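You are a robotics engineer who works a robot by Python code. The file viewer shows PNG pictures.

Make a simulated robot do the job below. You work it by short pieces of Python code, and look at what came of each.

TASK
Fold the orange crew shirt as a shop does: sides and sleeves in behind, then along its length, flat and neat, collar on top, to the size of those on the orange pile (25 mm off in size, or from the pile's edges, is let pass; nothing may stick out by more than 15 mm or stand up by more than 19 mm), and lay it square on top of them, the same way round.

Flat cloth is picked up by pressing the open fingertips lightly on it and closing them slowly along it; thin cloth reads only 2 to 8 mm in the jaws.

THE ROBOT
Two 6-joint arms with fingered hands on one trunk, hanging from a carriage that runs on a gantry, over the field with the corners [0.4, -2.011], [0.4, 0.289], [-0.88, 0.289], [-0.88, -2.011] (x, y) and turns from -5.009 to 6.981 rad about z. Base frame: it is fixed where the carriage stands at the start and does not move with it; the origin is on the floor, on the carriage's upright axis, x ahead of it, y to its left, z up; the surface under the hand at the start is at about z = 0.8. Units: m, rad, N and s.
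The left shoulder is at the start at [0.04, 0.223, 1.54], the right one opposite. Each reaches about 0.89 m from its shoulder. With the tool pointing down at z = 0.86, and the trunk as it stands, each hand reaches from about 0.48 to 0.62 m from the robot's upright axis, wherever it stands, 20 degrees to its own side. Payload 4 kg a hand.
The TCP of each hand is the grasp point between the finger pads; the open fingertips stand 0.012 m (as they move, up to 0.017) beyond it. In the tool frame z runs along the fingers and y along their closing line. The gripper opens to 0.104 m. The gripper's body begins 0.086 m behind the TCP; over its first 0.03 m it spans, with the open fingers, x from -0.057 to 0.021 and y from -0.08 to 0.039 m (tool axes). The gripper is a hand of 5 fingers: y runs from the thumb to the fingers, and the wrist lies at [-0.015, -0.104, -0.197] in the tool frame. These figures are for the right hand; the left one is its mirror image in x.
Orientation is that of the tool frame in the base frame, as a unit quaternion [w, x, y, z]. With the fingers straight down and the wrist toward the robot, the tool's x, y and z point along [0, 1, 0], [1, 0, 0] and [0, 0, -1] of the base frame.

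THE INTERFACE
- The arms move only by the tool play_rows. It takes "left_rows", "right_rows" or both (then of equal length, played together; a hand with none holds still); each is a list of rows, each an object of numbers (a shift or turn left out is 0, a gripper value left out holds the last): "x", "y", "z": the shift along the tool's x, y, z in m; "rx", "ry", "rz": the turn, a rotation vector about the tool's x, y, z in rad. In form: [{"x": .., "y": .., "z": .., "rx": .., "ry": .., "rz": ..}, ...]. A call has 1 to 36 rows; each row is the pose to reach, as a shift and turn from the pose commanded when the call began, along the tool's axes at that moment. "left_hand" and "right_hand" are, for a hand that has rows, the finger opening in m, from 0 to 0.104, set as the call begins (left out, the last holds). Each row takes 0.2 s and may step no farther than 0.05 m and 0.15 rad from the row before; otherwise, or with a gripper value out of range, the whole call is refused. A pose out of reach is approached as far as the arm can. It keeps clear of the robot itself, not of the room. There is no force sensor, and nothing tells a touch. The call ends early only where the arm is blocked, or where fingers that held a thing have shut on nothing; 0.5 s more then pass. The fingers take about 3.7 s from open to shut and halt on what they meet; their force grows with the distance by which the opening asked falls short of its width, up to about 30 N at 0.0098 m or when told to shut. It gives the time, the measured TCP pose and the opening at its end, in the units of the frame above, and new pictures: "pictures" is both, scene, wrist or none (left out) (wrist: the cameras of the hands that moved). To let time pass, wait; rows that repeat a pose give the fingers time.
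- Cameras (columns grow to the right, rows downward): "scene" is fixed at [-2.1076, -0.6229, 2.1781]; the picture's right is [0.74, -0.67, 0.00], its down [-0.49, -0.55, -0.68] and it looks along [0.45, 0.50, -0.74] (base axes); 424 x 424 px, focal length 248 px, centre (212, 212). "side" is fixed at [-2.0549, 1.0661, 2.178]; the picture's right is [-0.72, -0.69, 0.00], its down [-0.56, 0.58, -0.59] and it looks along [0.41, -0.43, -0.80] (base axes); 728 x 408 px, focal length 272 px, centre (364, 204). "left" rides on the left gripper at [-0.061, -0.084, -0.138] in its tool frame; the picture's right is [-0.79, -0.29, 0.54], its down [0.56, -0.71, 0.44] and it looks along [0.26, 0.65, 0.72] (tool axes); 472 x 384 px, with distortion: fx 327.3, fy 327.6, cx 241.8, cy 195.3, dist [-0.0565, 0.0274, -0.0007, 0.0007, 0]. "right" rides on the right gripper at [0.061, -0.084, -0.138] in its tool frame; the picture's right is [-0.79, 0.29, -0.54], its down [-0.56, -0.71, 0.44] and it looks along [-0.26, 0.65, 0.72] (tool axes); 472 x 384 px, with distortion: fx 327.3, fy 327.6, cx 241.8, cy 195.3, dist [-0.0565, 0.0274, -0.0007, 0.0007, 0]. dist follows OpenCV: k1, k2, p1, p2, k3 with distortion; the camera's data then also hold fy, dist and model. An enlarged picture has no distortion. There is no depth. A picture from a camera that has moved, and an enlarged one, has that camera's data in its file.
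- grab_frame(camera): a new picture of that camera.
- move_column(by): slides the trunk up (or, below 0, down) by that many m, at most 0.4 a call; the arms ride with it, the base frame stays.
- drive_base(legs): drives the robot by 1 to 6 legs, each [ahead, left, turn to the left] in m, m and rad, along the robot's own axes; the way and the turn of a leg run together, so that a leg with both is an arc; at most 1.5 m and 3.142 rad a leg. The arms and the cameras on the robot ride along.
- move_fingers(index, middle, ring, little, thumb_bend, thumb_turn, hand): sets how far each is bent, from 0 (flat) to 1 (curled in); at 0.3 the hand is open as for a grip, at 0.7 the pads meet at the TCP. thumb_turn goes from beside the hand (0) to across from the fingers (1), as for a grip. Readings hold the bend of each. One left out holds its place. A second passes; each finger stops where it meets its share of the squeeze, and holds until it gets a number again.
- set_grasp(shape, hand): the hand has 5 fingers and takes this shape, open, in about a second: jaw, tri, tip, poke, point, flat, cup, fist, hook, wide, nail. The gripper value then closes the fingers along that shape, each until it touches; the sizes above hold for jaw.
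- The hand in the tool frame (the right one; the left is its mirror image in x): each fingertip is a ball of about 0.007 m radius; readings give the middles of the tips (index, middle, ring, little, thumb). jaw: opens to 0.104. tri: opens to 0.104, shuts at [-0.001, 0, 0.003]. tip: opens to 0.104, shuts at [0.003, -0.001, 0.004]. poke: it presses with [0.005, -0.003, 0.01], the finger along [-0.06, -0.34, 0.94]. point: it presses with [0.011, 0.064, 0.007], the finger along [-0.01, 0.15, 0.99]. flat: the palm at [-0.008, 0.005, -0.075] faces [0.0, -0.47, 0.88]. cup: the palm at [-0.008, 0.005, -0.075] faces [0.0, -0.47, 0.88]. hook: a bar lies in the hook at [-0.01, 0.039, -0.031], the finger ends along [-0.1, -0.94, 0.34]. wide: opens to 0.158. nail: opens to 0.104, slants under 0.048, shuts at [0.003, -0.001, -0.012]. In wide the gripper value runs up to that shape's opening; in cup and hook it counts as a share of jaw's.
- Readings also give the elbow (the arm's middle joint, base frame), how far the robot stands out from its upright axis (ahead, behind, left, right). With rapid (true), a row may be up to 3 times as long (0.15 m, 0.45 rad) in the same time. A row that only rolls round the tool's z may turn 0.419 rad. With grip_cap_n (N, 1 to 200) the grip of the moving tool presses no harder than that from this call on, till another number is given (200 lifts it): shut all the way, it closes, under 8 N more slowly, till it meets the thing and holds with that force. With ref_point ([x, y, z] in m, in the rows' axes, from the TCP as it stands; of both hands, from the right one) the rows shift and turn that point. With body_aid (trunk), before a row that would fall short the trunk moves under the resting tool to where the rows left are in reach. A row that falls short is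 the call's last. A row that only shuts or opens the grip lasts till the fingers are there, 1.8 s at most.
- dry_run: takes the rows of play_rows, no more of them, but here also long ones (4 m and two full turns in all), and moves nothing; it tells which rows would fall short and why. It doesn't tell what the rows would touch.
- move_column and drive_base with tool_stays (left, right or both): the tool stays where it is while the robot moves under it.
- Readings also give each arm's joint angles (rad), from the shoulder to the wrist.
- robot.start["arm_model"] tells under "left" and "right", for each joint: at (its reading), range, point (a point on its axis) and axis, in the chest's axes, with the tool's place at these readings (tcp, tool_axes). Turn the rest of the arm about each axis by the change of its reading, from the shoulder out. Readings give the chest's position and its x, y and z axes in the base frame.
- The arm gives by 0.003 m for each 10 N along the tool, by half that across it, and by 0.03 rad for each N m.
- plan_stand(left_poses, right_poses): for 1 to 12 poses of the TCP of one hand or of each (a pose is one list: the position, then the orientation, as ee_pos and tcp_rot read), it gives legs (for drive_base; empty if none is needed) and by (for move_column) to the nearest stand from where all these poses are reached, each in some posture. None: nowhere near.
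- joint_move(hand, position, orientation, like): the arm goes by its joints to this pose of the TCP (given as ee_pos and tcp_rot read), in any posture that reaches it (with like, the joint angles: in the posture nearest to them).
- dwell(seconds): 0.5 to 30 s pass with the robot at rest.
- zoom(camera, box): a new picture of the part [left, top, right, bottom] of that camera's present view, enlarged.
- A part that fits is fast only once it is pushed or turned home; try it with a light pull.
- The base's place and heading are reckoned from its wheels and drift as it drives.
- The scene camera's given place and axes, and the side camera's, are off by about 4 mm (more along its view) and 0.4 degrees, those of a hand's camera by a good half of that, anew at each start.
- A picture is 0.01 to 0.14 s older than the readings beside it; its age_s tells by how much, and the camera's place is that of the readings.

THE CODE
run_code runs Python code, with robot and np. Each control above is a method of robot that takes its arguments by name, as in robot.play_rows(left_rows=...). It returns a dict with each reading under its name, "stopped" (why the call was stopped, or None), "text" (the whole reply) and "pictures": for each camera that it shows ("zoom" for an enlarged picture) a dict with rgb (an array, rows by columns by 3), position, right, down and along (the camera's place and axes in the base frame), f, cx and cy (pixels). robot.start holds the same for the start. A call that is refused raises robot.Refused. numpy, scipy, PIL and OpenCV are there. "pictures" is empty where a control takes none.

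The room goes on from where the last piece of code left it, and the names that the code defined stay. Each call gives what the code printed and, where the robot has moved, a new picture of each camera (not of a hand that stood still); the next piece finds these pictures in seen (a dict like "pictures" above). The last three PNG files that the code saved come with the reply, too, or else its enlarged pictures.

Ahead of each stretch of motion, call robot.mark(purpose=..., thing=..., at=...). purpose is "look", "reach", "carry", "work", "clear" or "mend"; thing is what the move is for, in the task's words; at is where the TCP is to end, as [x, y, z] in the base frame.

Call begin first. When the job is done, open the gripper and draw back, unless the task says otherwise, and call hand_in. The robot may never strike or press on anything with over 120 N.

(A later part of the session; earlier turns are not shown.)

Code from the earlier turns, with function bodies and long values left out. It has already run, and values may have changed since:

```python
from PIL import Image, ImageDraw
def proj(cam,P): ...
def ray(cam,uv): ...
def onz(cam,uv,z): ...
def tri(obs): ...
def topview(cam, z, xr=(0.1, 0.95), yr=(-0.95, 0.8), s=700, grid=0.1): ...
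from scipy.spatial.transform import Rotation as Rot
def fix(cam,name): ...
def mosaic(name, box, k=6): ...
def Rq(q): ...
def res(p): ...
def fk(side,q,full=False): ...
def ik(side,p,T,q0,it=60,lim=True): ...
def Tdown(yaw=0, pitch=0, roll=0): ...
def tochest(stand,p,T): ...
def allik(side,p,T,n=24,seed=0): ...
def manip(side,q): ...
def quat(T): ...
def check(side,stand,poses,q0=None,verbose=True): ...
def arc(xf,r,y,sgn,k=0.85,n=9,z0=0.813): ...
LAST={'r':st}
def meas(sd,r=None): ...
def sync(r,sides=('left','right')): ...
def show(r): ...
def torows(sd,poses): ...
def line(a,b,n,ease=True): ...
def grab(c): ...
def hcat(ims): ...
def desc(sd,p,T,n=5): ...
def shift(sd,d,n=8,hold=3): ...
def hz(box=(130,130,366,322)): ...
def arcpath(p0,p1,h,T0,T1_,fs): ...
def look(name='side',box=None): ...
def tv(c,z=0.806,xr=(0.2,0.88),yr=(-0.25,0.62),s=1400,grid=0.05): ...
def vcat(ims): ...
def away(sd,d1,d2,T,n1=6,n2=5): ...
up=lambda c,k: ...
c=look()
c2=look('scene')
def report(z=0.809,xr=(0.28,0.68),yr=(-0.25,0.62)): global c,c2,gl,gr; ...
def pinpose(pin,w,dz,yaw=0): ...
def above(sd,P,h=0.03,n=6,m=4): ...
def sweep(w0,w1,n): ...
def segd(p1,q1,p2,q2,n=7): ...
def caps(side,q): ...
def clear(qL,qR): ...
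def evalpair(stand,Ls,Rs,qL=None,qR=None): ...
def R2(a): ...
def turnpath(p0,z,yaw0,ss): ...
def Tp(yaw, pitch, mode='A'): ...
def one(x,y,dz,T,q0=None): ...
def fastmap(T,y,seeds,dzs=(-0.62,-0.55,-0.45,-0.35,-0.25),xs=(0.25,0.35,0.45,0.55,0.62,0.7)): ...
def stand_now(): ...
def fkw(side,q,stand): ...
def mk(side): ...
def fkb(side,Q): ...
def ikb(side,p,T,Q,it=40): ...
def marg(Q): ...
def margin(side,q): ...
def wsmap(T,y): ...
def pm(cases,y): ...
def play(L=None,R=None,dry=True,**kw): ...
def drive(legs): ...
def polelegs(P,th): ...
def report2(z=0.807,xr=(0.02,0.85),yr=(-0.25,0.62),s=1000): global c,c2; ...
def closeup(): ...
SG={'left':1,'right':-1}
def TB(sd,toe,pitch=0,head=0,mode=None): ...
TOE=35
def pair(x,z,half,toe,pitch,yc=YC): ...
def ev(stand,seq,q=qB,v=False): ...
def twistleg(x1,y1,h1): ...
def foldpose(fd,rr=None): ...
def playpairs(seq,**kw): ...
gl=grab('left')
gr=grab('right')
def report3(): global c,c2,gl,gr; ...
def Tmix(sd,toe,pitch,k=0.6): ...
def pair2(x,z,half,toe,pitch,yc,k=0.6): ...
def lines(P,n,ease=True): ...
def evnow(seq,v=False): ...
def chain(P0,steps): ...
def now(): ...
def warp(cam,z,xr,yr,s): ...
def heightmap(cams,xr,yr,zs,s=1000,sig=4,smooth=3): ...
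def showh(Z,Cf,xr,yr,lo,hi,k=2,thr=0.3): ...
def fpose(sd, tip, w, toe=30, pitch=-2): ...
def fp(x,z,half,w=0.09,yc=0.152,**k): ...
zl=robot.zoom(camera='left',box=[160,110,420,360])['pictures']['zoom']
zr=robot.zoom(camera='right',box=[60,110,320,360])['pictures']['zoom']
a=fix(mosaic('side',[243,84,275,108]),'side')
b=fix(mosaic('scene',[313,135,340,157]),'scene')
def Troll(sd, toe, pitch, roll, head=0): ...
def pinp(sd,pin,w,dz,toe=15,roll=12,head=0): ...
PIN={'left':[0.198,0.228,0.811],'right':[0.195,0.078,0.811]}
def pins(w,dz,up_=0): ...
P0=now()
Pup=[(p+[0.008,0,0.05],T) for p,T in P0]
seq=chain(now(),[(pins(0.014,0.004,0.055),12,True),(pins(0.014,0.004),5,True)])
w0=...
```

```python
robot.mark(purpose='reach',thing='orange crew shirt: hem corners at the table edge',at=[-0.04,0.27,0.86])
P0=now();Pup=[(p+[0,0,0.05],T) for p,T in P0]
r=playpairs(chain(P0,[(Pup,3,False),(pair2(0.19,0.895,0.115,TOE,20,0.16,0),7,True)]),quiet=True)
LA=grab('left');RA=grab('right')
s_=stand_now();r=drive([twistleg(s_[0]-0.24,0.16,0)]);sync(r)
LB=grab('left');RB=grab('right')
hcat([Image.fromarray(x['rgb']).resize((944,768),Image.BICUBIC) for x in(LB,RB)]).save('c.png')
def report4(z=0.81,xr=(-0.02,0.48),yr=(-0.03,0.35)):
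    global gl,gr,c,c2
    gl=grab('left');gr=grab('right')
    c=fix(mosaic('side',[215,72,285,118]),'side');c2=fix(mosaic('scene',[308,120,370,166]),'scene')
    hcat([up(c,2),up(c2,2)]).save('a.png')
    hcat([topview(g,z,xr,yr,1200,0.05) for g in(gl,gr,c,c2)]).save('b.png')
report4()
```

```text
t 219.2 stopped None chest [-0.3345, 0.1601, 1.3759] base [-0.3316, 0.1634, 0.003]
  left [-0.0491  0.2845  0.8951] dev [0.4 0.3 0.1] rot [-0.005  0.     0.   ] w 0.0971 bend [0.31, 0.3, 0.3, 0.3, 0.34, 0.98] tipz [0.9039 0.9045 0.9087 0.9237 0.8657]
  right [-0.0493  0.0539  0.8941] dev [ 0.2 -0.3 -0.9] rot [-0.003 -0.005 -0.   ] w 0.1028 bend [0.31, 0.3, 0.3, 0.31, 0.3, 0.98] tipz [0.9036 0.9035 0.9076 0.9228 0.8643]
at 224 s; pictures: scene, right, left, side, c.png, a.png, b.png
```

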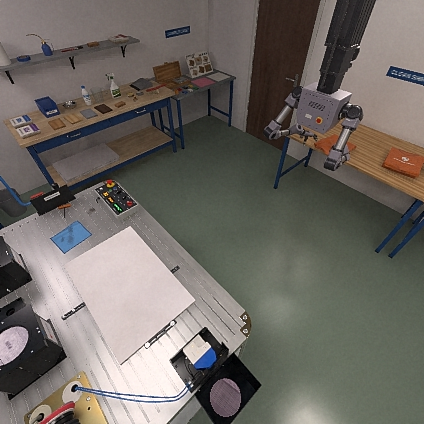

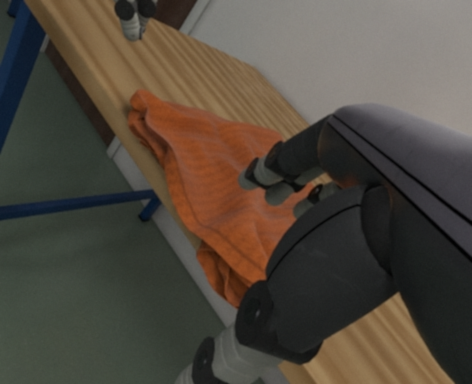

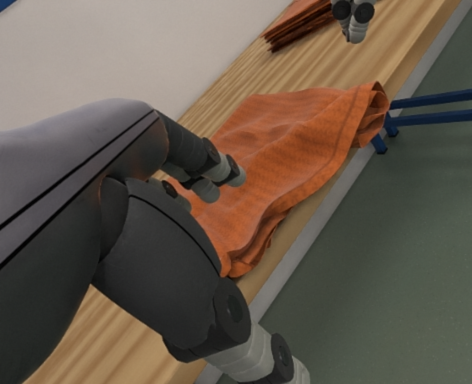

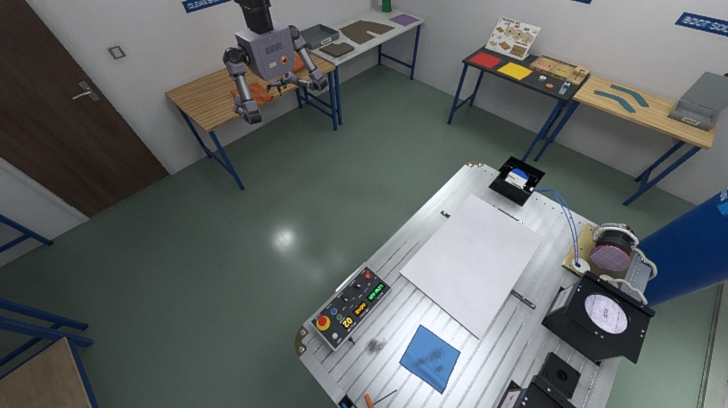

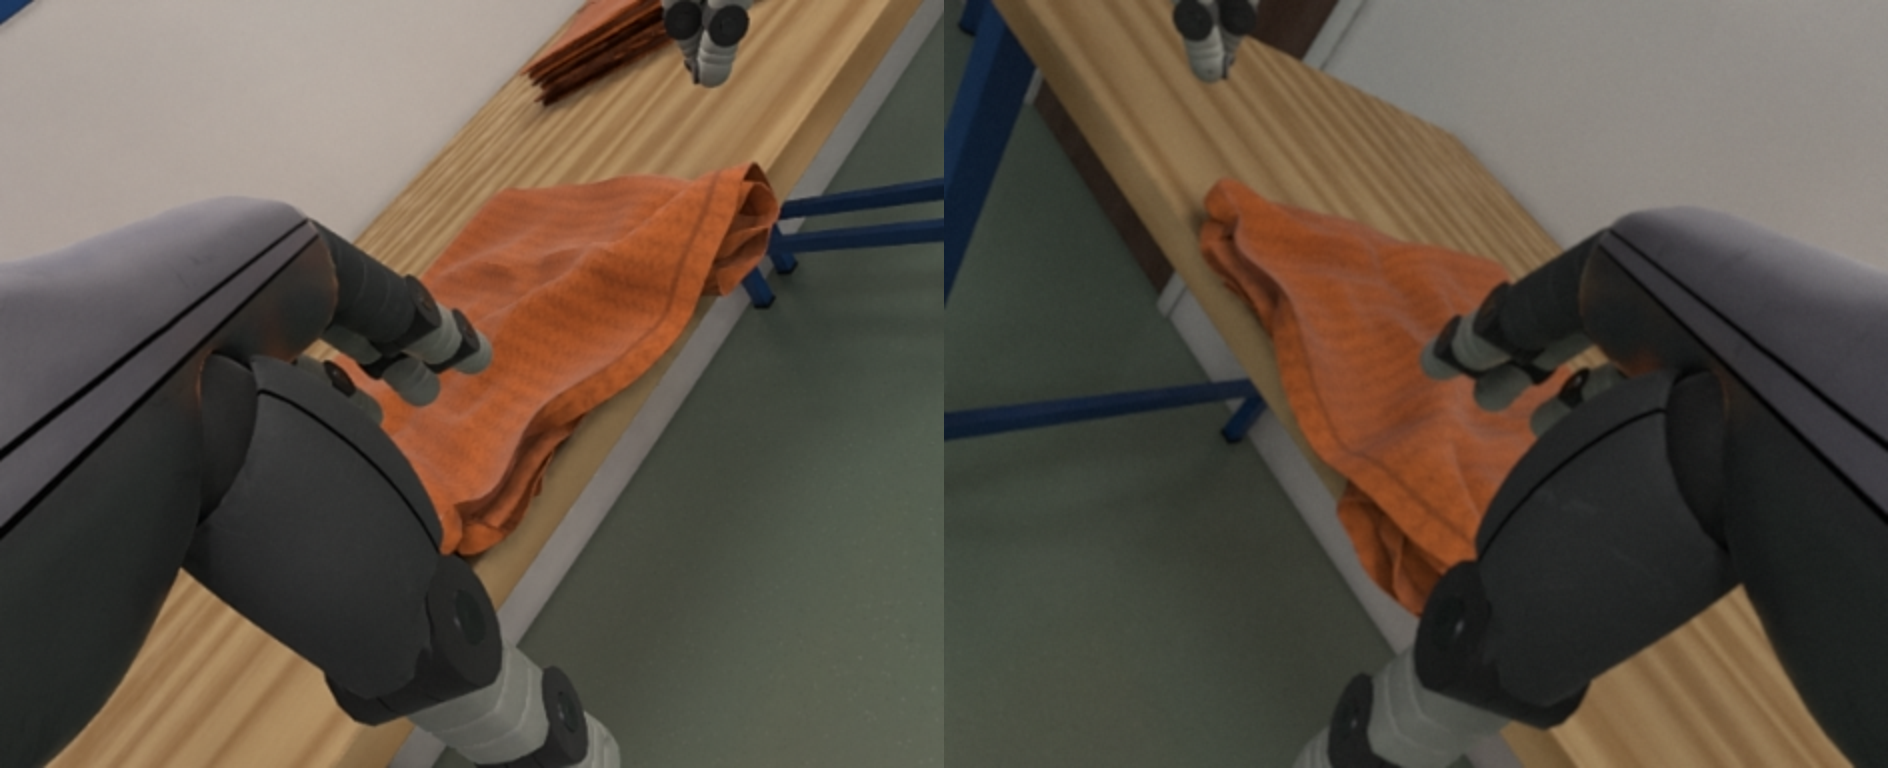

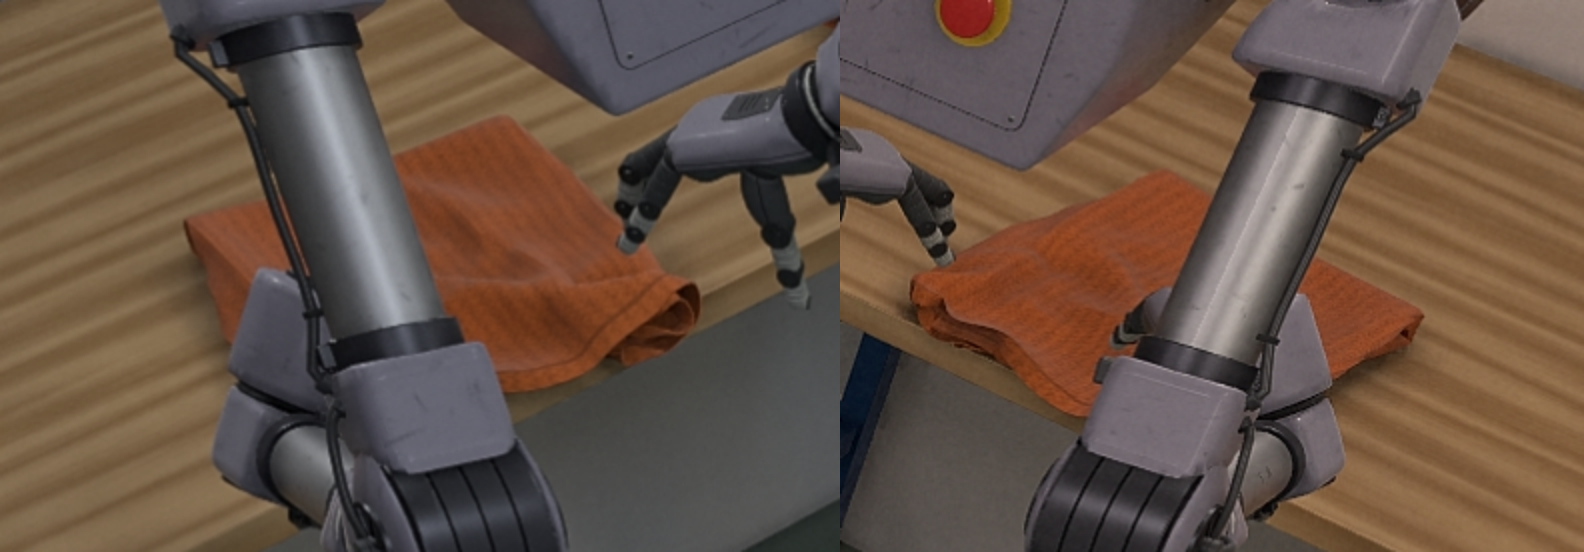

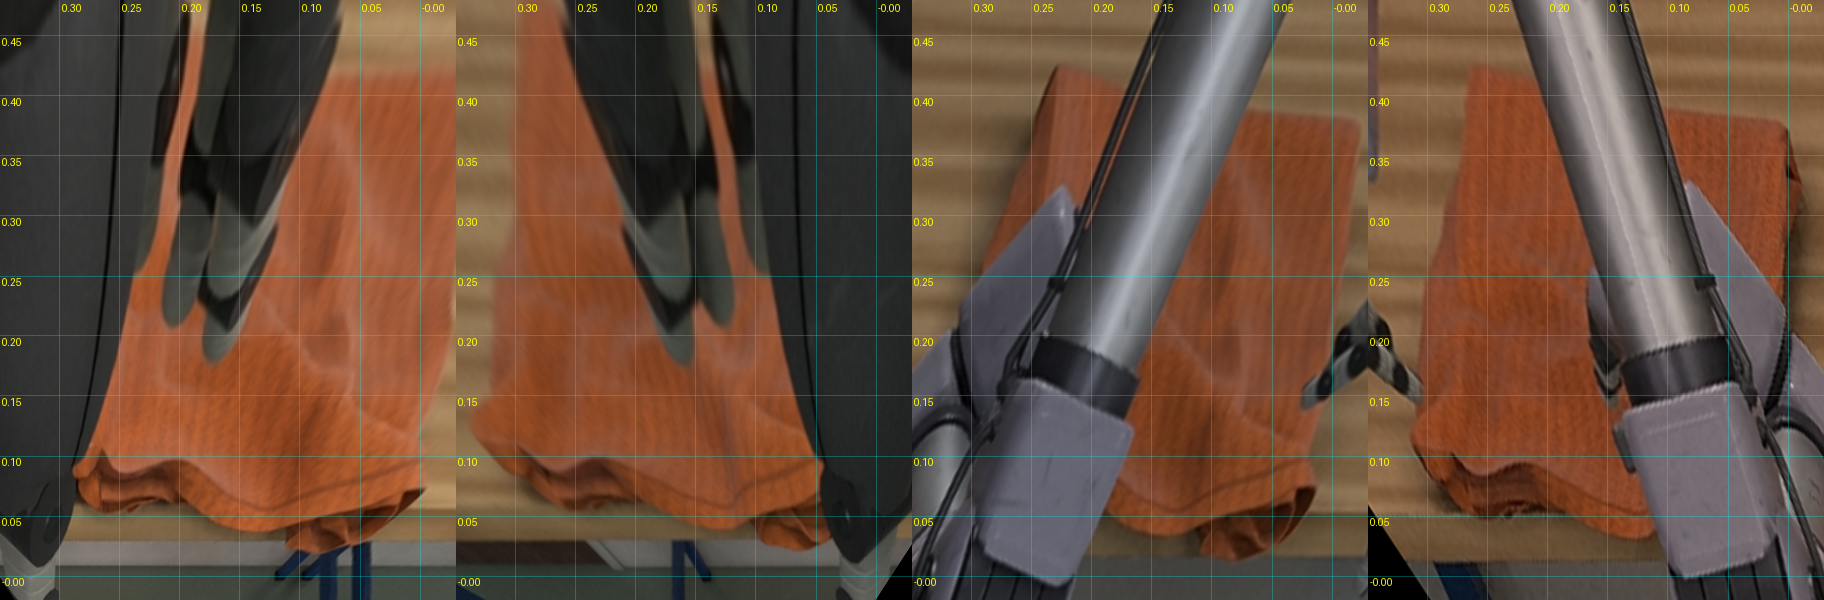

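```python
import inspect, time
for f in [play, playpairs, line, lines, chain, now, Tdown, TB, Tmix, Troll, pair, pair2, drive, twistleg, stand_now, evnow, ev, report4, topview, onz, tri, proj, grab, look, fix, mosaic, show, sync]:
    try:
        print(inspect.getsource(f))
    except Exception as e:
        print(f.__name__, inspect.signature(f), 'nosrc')
```

```text
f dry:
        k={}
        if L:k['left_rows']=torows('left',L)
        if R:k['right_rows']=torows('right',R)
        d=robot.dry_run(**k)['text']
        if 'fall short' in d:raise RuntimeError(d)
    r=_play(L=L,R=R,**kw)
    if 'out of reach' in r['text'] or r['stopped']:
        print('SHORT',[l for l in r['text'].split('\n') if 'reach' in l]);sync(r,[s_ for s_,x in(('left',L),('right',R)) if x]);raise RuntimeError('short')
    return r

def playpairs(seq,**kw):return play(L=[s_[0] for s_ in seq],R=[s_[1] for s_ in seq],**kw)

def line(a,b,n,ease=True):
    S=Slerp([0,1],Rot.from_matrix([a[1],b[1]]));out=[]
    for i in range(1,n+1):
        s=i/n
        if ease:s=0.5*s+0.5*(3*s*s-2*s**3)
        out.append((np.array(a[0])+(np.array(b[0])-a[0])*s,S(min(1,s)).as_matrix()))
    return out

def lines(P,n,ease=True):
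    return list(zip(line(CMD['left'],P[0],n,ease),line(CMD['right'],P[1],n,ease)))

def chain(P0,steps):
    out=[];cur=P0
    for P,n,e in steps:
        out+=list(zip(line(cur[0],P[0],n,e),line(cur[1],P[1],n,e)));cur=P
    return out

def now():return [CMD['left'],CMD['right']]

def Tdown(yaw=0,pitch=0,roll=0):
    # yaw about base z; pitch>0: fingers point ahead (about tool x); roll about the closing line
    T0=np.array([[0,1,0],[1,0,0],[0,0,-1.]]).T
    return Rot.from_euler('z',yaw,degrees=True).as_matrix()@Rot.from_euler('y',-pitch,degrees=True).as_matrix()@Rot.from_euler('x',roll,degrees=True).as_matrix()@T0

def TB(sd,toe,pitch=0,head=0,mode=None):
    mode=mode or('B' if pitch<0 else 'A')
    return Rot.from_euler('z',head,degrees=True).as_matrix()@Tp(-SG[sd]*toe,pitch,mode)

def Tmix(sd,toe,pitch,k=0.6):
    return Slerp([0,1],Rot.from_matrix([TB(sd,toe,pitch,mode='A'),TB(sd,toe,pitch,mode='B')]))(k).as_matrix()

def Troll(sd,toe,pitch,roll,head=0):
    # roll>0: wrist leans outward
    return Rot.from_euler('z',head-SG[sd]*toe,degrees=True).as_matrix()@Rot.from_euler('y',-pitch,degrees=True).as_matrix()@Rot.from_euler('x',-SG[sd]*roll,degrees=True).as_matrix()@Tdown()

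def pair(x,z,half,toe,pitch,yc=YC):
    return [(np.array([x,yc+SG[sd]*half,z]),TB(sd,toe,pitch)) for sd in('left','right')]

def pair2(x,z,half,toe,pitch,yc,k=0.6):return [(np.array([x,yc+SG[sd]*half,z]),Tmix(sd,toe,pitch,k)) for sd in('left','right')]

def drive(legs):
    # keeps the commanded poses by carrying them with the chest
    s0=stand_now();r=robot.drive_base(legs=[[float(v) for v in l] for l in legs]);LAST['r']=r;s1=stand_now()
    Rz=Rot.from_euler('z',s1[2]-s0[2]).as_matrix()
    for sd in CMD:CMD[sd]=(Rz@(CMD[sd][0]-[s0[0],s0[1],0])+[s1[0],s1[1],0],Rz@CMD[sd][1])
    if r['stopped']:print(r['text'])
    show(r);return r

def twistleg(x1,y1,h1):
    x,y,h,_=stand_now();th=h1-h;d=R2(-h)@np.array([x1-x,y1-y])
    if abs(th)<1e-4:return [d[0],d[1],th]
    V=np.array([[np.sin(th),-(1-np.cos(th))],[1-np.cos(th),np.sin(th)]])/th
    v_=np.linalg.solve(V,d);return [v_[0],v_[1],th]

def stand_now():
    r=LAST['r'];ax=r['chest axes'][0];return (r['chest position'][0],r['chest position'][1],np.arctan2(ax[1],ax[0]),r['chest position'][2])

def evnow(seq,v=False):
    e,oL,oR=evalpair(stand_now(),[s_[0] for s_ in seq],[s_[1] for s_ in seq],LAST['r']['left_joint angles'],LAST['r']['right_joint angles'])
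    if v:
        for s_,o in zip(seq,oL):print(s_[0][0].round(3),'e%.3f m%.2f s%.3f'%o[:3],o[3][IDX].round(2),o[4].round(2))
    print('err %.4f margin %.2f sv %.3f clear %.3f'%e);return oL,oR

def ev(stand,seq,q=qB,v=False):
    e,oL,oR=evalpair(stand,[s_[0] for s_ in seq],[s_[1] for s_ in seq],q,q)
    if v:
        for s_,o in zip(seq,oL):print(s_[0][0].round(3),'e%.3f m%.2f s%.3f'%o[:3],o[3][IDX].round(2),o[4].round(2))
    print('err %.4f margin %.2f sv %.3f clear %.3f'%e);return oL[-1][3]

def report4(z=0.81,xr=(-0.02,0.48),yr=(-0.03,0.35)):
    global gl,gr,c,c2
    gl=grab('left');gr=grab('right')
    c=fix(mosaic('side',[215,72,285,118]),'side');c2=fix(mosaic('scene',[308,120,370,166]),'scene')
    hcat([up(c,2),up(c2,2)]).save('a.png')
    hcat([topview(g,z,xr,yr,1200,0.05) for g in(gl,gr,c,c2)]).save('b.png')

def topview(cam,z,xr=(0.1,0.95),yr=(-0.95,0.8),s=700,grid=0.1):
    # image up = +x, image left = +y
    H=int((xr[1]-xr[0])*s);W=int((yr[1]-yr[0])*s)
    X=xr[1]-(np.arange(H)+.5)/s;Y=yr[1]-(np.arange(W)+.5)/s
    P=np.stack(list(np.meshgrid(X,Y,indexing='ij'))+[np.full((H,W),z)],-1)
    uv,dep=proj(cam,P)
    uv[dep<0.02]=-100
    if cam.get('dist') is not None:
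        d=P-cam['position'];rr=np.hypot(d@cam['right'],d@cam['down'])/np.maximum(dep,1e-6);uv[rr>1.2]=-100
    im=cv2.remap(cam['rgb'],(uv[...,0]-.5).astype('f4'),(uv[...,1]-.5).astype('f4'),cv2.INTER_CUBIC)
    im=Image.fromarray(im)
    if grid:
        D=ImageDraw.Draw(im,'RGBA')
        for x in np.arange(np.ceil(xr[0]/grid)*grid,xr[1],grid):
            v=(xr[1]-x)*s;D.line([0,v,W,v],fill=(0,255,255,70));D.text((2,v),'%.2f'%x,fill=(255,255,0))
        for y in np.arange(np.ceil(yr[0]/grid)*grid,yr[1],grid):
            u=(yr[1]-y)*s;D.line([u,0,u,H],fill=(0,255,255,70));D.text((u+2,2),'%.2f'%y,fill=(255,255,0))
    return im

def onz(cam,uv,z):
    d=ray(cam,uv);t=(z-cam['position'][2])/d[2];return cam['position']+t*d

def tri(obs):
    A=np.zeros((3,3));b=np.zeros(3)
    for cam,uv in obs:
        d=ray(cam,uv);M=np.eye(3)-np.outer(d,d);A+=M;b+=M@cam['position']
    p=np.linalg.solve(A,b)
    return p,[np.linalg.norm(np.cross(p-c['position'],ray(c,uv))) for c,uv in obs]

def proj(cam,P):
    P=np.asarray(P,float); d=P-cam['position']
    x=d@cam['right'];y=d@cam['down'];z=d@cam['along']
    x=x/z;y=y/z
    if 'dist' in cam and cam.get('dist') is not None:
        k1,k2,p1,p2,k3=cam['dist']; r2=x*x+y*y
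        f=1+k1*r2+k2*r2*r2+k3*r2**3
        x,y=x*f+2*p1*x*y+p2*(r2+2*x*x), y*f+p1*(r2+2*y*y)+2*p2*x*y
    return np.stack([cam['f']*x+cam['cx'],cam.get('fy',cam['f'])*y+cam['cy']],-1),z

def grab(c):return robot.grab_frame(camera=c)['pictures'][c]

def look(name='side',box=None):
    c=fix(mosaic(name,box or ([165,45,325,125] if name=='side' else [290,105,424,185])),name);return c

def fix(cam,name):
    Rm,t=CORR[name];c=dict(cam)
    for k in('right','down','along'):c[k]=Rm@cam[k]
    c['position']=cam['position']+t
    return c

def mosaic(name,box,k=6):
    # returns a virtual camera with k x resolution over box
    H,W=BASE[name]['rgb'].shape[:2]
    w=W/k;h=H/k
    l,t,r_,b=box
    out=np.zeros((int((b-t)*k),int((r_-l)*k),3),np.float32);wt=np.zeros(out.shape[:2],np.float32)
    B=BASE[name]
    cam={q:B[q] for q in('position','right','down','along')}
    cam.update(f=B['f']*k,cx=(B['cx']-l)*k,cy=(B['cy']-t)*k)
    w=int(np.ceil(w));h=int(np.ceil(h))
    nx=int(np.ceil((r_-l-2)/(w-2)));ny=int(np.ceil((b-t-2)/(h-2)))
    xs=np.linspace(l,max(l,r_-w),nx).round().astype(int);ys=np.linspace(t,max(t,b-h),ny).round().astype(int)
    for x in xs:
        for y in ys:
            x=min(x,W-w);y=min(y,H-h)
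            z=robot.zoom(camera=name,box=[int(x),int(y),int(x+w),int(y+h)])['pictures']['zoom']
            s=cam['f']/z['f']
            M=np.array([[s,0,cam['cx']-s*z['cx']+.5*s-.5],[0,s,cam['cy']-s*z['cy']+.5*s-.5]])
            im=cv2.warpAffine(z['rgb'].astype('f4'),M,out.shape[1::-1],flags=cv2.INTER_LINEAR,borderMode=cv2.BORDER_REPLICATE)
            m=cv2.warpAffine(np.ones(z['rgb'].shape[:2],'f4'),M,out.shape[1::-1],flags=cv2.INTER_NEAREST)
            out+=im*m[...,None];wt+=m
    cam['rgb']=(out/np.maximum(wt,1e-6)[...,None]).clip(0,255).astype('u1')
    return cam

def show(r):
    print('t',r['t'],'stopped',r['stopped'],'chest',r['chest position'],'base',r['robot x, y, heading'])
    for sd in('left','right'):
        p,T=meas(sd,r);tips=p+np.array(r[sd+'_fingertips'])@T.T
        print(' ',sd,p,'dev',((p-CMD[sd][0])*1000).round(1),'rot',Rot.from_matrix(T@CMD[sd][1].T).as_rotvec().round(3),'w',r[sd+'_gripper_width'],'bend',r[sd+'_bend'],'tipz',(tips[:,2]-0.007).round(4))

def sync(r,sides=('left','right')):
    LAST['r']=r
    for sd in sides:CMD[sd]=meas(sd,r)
at 224 s; pictures: none, as the robot has not moved
```

```python
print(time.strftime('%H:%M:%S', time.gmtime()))
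report4()
hcat([gl['rgb'],gr['rgb']]).resize((1888,768),Image.LANCZOS).save('c.png')
show(LAST['r'])
print(LAST['r']['text'])
```

```text
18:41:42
Traceback (most recent call last):
  File "code64", line 3, in <module>
    hcat([gl['rgb'],gr['rgb']]).resize((1888,768),Image.LANCZOS).save('c.png')
    ~~~~^^^^^^^^^^^^^^^^^^^^^^^
  File "code11", line 3, in hcat
    H=max(i.size[1] for i in ims);o=Image.new('RGB',(sum(i.size[0] for i in ims),H));x=0
  File "code11", line 3, in <genexpr>
    H=max(i.size[1] for i in ims);o=Image.new('RGB',(sum(i.size[0] for i in ims),H));x=0
          ~~~~~~^^^
TypeError: 'int' object is not subscriptable
at 227 s; pictures: a.png, b.png
```

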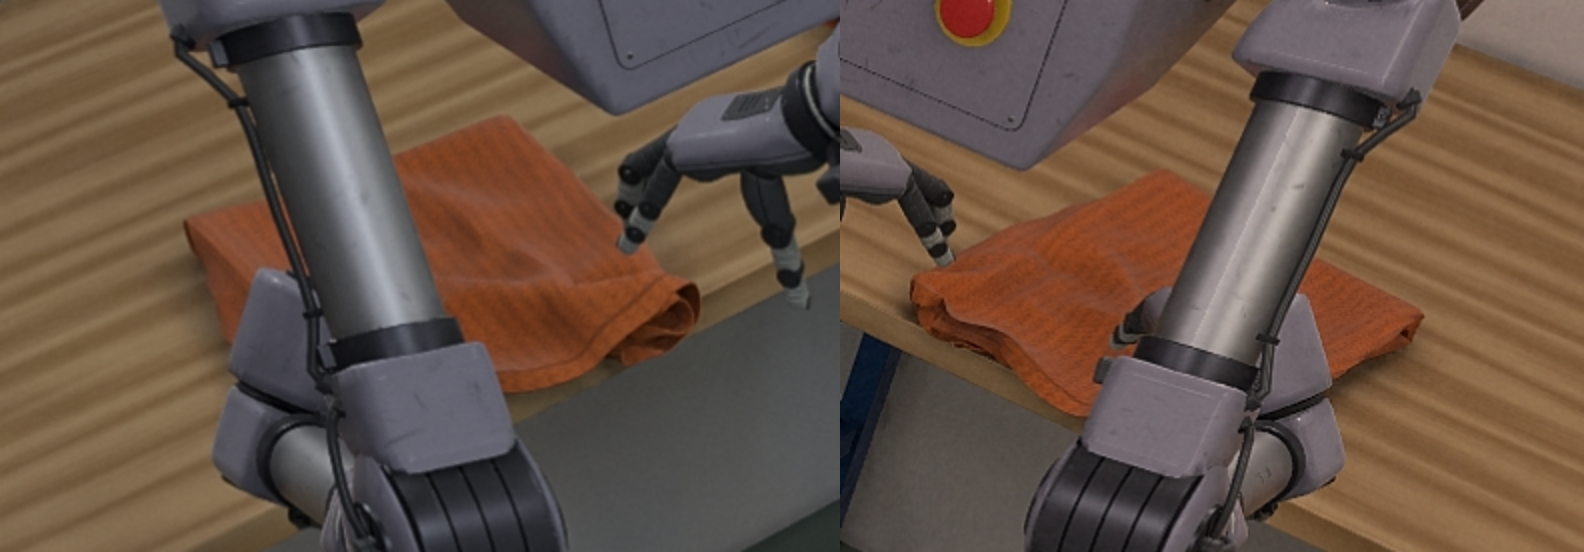

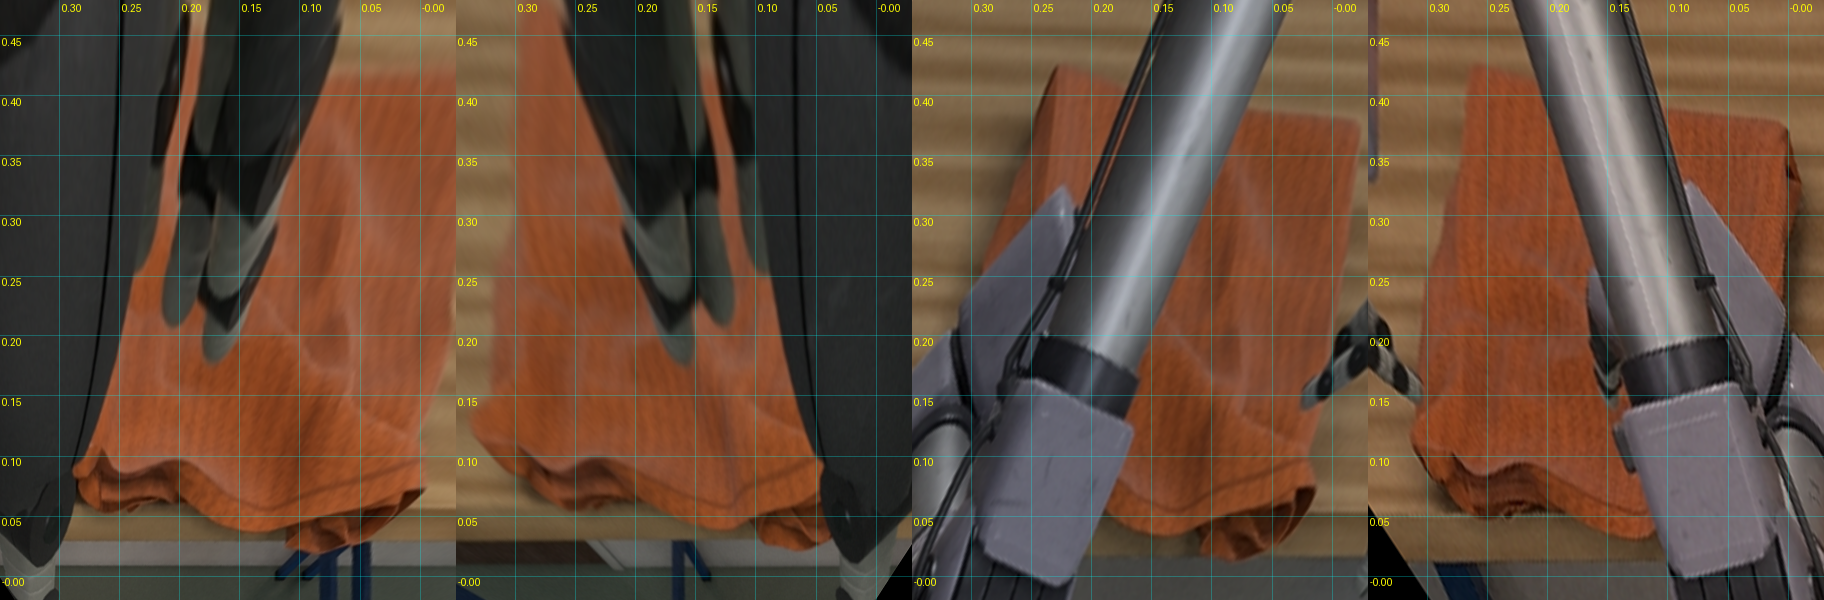

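```python
hcat([up(gl,2),up(gr,2)]).save('a.png')
show(LAST['r'])
print(LAST['r']['text'])
for g,n in((gl,'L'),(gr,'R')):
    print(n,g['position'],proj(g,np.array([[0.05,0.29,0.81],[0.05,0.03,0.81]]))[0])
zl=robot.zoom(camera='left',box=[20,170,320,384])['pictures']['zoom'];zr=robot.zoom(camera='right',box=[152,170,452,384])['pictures']['zoom']
hcat([up(zl,2),up(zr,2)]).save('b.png')
```

```text
t 219.2 stopped None chest [-0.3345, 0.1601, 1.3759] base [-0.3316, 0.1634, 0.003]
  left [-0.0491  0.2845  0.8951] dev [0. 0. 0.] rot [0. 0. 0.] w 0.0971 bend [0.31, 0.3, 0.3, 0.3, 0.34, 0.98] tipz [0.9039 0.9045 0.9087 0.9237 0.8657]
  right [-0.0493  0.0539  0.8941] dev [0. 0. 0.] rot [0. 0. 0.] w 0.1028 bend [0.31, 0.3, 0.3, 0.31, 0.3, 0.98] tipz [0.9036 0.9035 0.9076 0.9228 0.8643]
t: 219.2
left_ee_pos: [-0.0491, 0.2845, 0.8951]
left_tcp_rot: [0.156, 0.873, 0.455, 0.079]
left_gripper_width: 0.0971
left_shape: jaw
left_bend: [0.31, 0.3, 0.3, 0.3, 0.34, 0.98]
left_fingertips: [[-0.0117, 0.0557, 0.0037], [0.0101, 0.0592, 0.0042], [0.0312, 0.059, -0.0004], [0.055, 0.0553, -0.0179], [0.0001, -0.0594, 0.0021]]
left_joint angles: [-0.66, 0.227, 0.0, 2.033, -2.136, 0.593, 2.121]
left_elbow: [-0.476, 0.46, 1.092]
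right_ee_pos: [-0.0493, 0.0539, 0.8941]
right_tcp_rot: [0.083, 0.454, 0.873, 0.154]
right_gripper_width: 0.1028
right_shape: jaw
right_bend: [0.31, 0.3, 0.3, 0.31, 0.3, 0.98]
right_fingertips: [[0.0115, 0.0571, 0.0033], [-0.01, 0.0592, 0.0043], [-0.0305, 0.0594, 0.0001], [-0.0549, 0.0535, -0.0181], [-0.0003, -0.0603, 0.0021]]
right_joint angles: [-0.661, 0.14, 0.0, 2.035, -2.187, 0.623, 2.079]
right_elbow: [-0.48, -0.111, 1.088]
trunk travel left (down, up): [-0.549, 0.251]
robot x, y, heading: [-0.3316, 0.1634, 0.003]
stands out: [0.36, 0.21, 0.36, 0.32]
chest position: [-0.3345, 0.1601, 1.3759]
chest axes: [[1.0, -0.0001, -0.0002], [0.0001, 1.0, 0.0], [0.0002, 0.0, 1.0]]
L [-0.1876  0.3076  0.9957] [[240.6734 290.3395]
 [379.6258  96.9445]]
R [-0.1877  0.0313  0.995 ] [[110.7689 106.0479]
 [253.3383 307.3076]]
at 230 s; pictures: a.png, b.png
```

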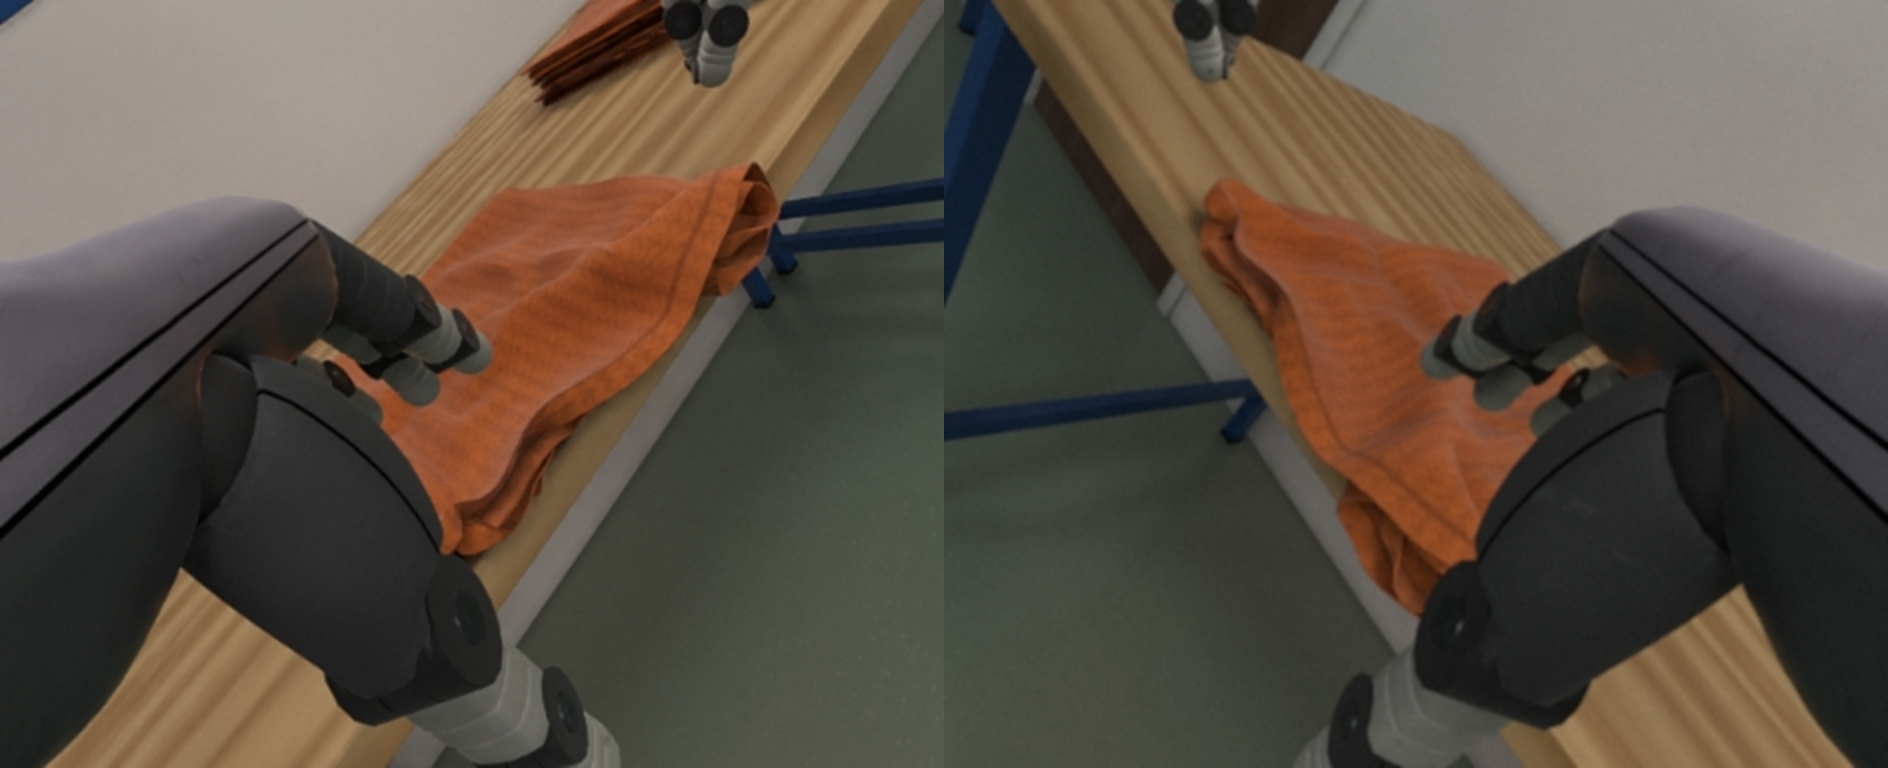

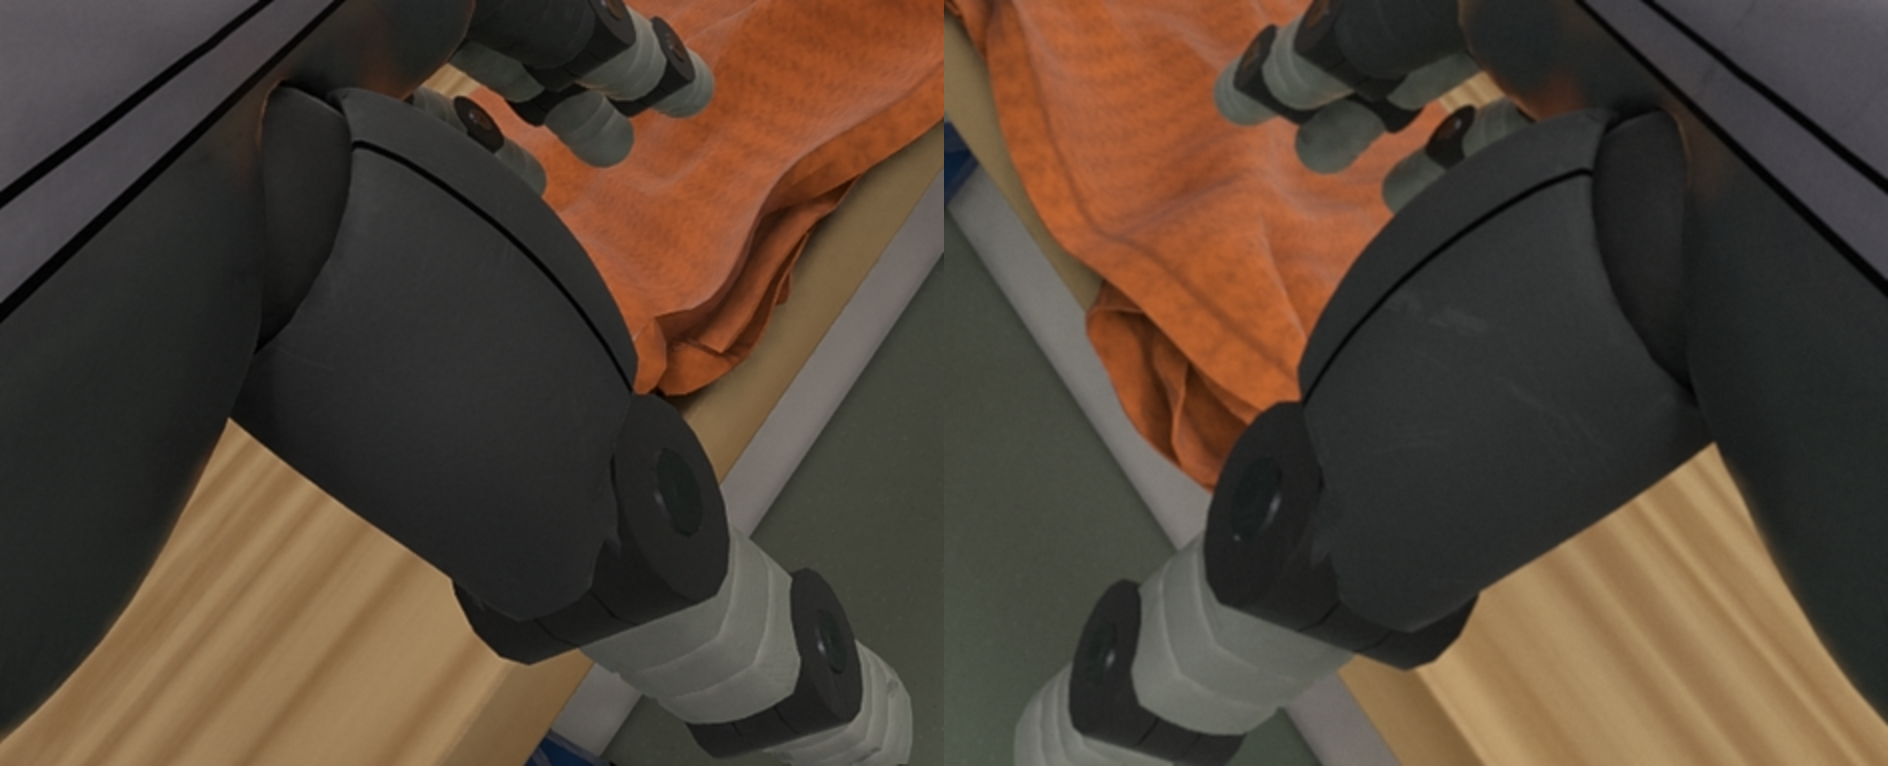

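```python
def zm(cam,box):return robot.zoom(camera=cam,box=box)['pictures']['zoom']
zLr=zm('left',[310,70,410,170]);zRl=zm('right',[110,75,210,175]);zLl=zm('left',[205,190,305,290]);zRr=zm('right',[170,215,270,315])
print([z['rgb'].shape for z in (zLr,zRl,zLl,zRr)])
vcat([hcat([up(zRl,2),up(zLr,2)]),hcat([up(zLl,2),up(zRr,2)])]).save('a.png')
c=fix(mosaic('side',[240,86,282,112]),'side');c2=fix(mosaic('scene',[310,135,350,166]),'scene')
hcat([up(c,4),up(c2,4)]).save('b.png')
```

```text
[(383, 472, 3), (383, 472, 3), (383, 472, 3), (383, 472, 3)]
at 236 s; pictures: a.png, b.png
```

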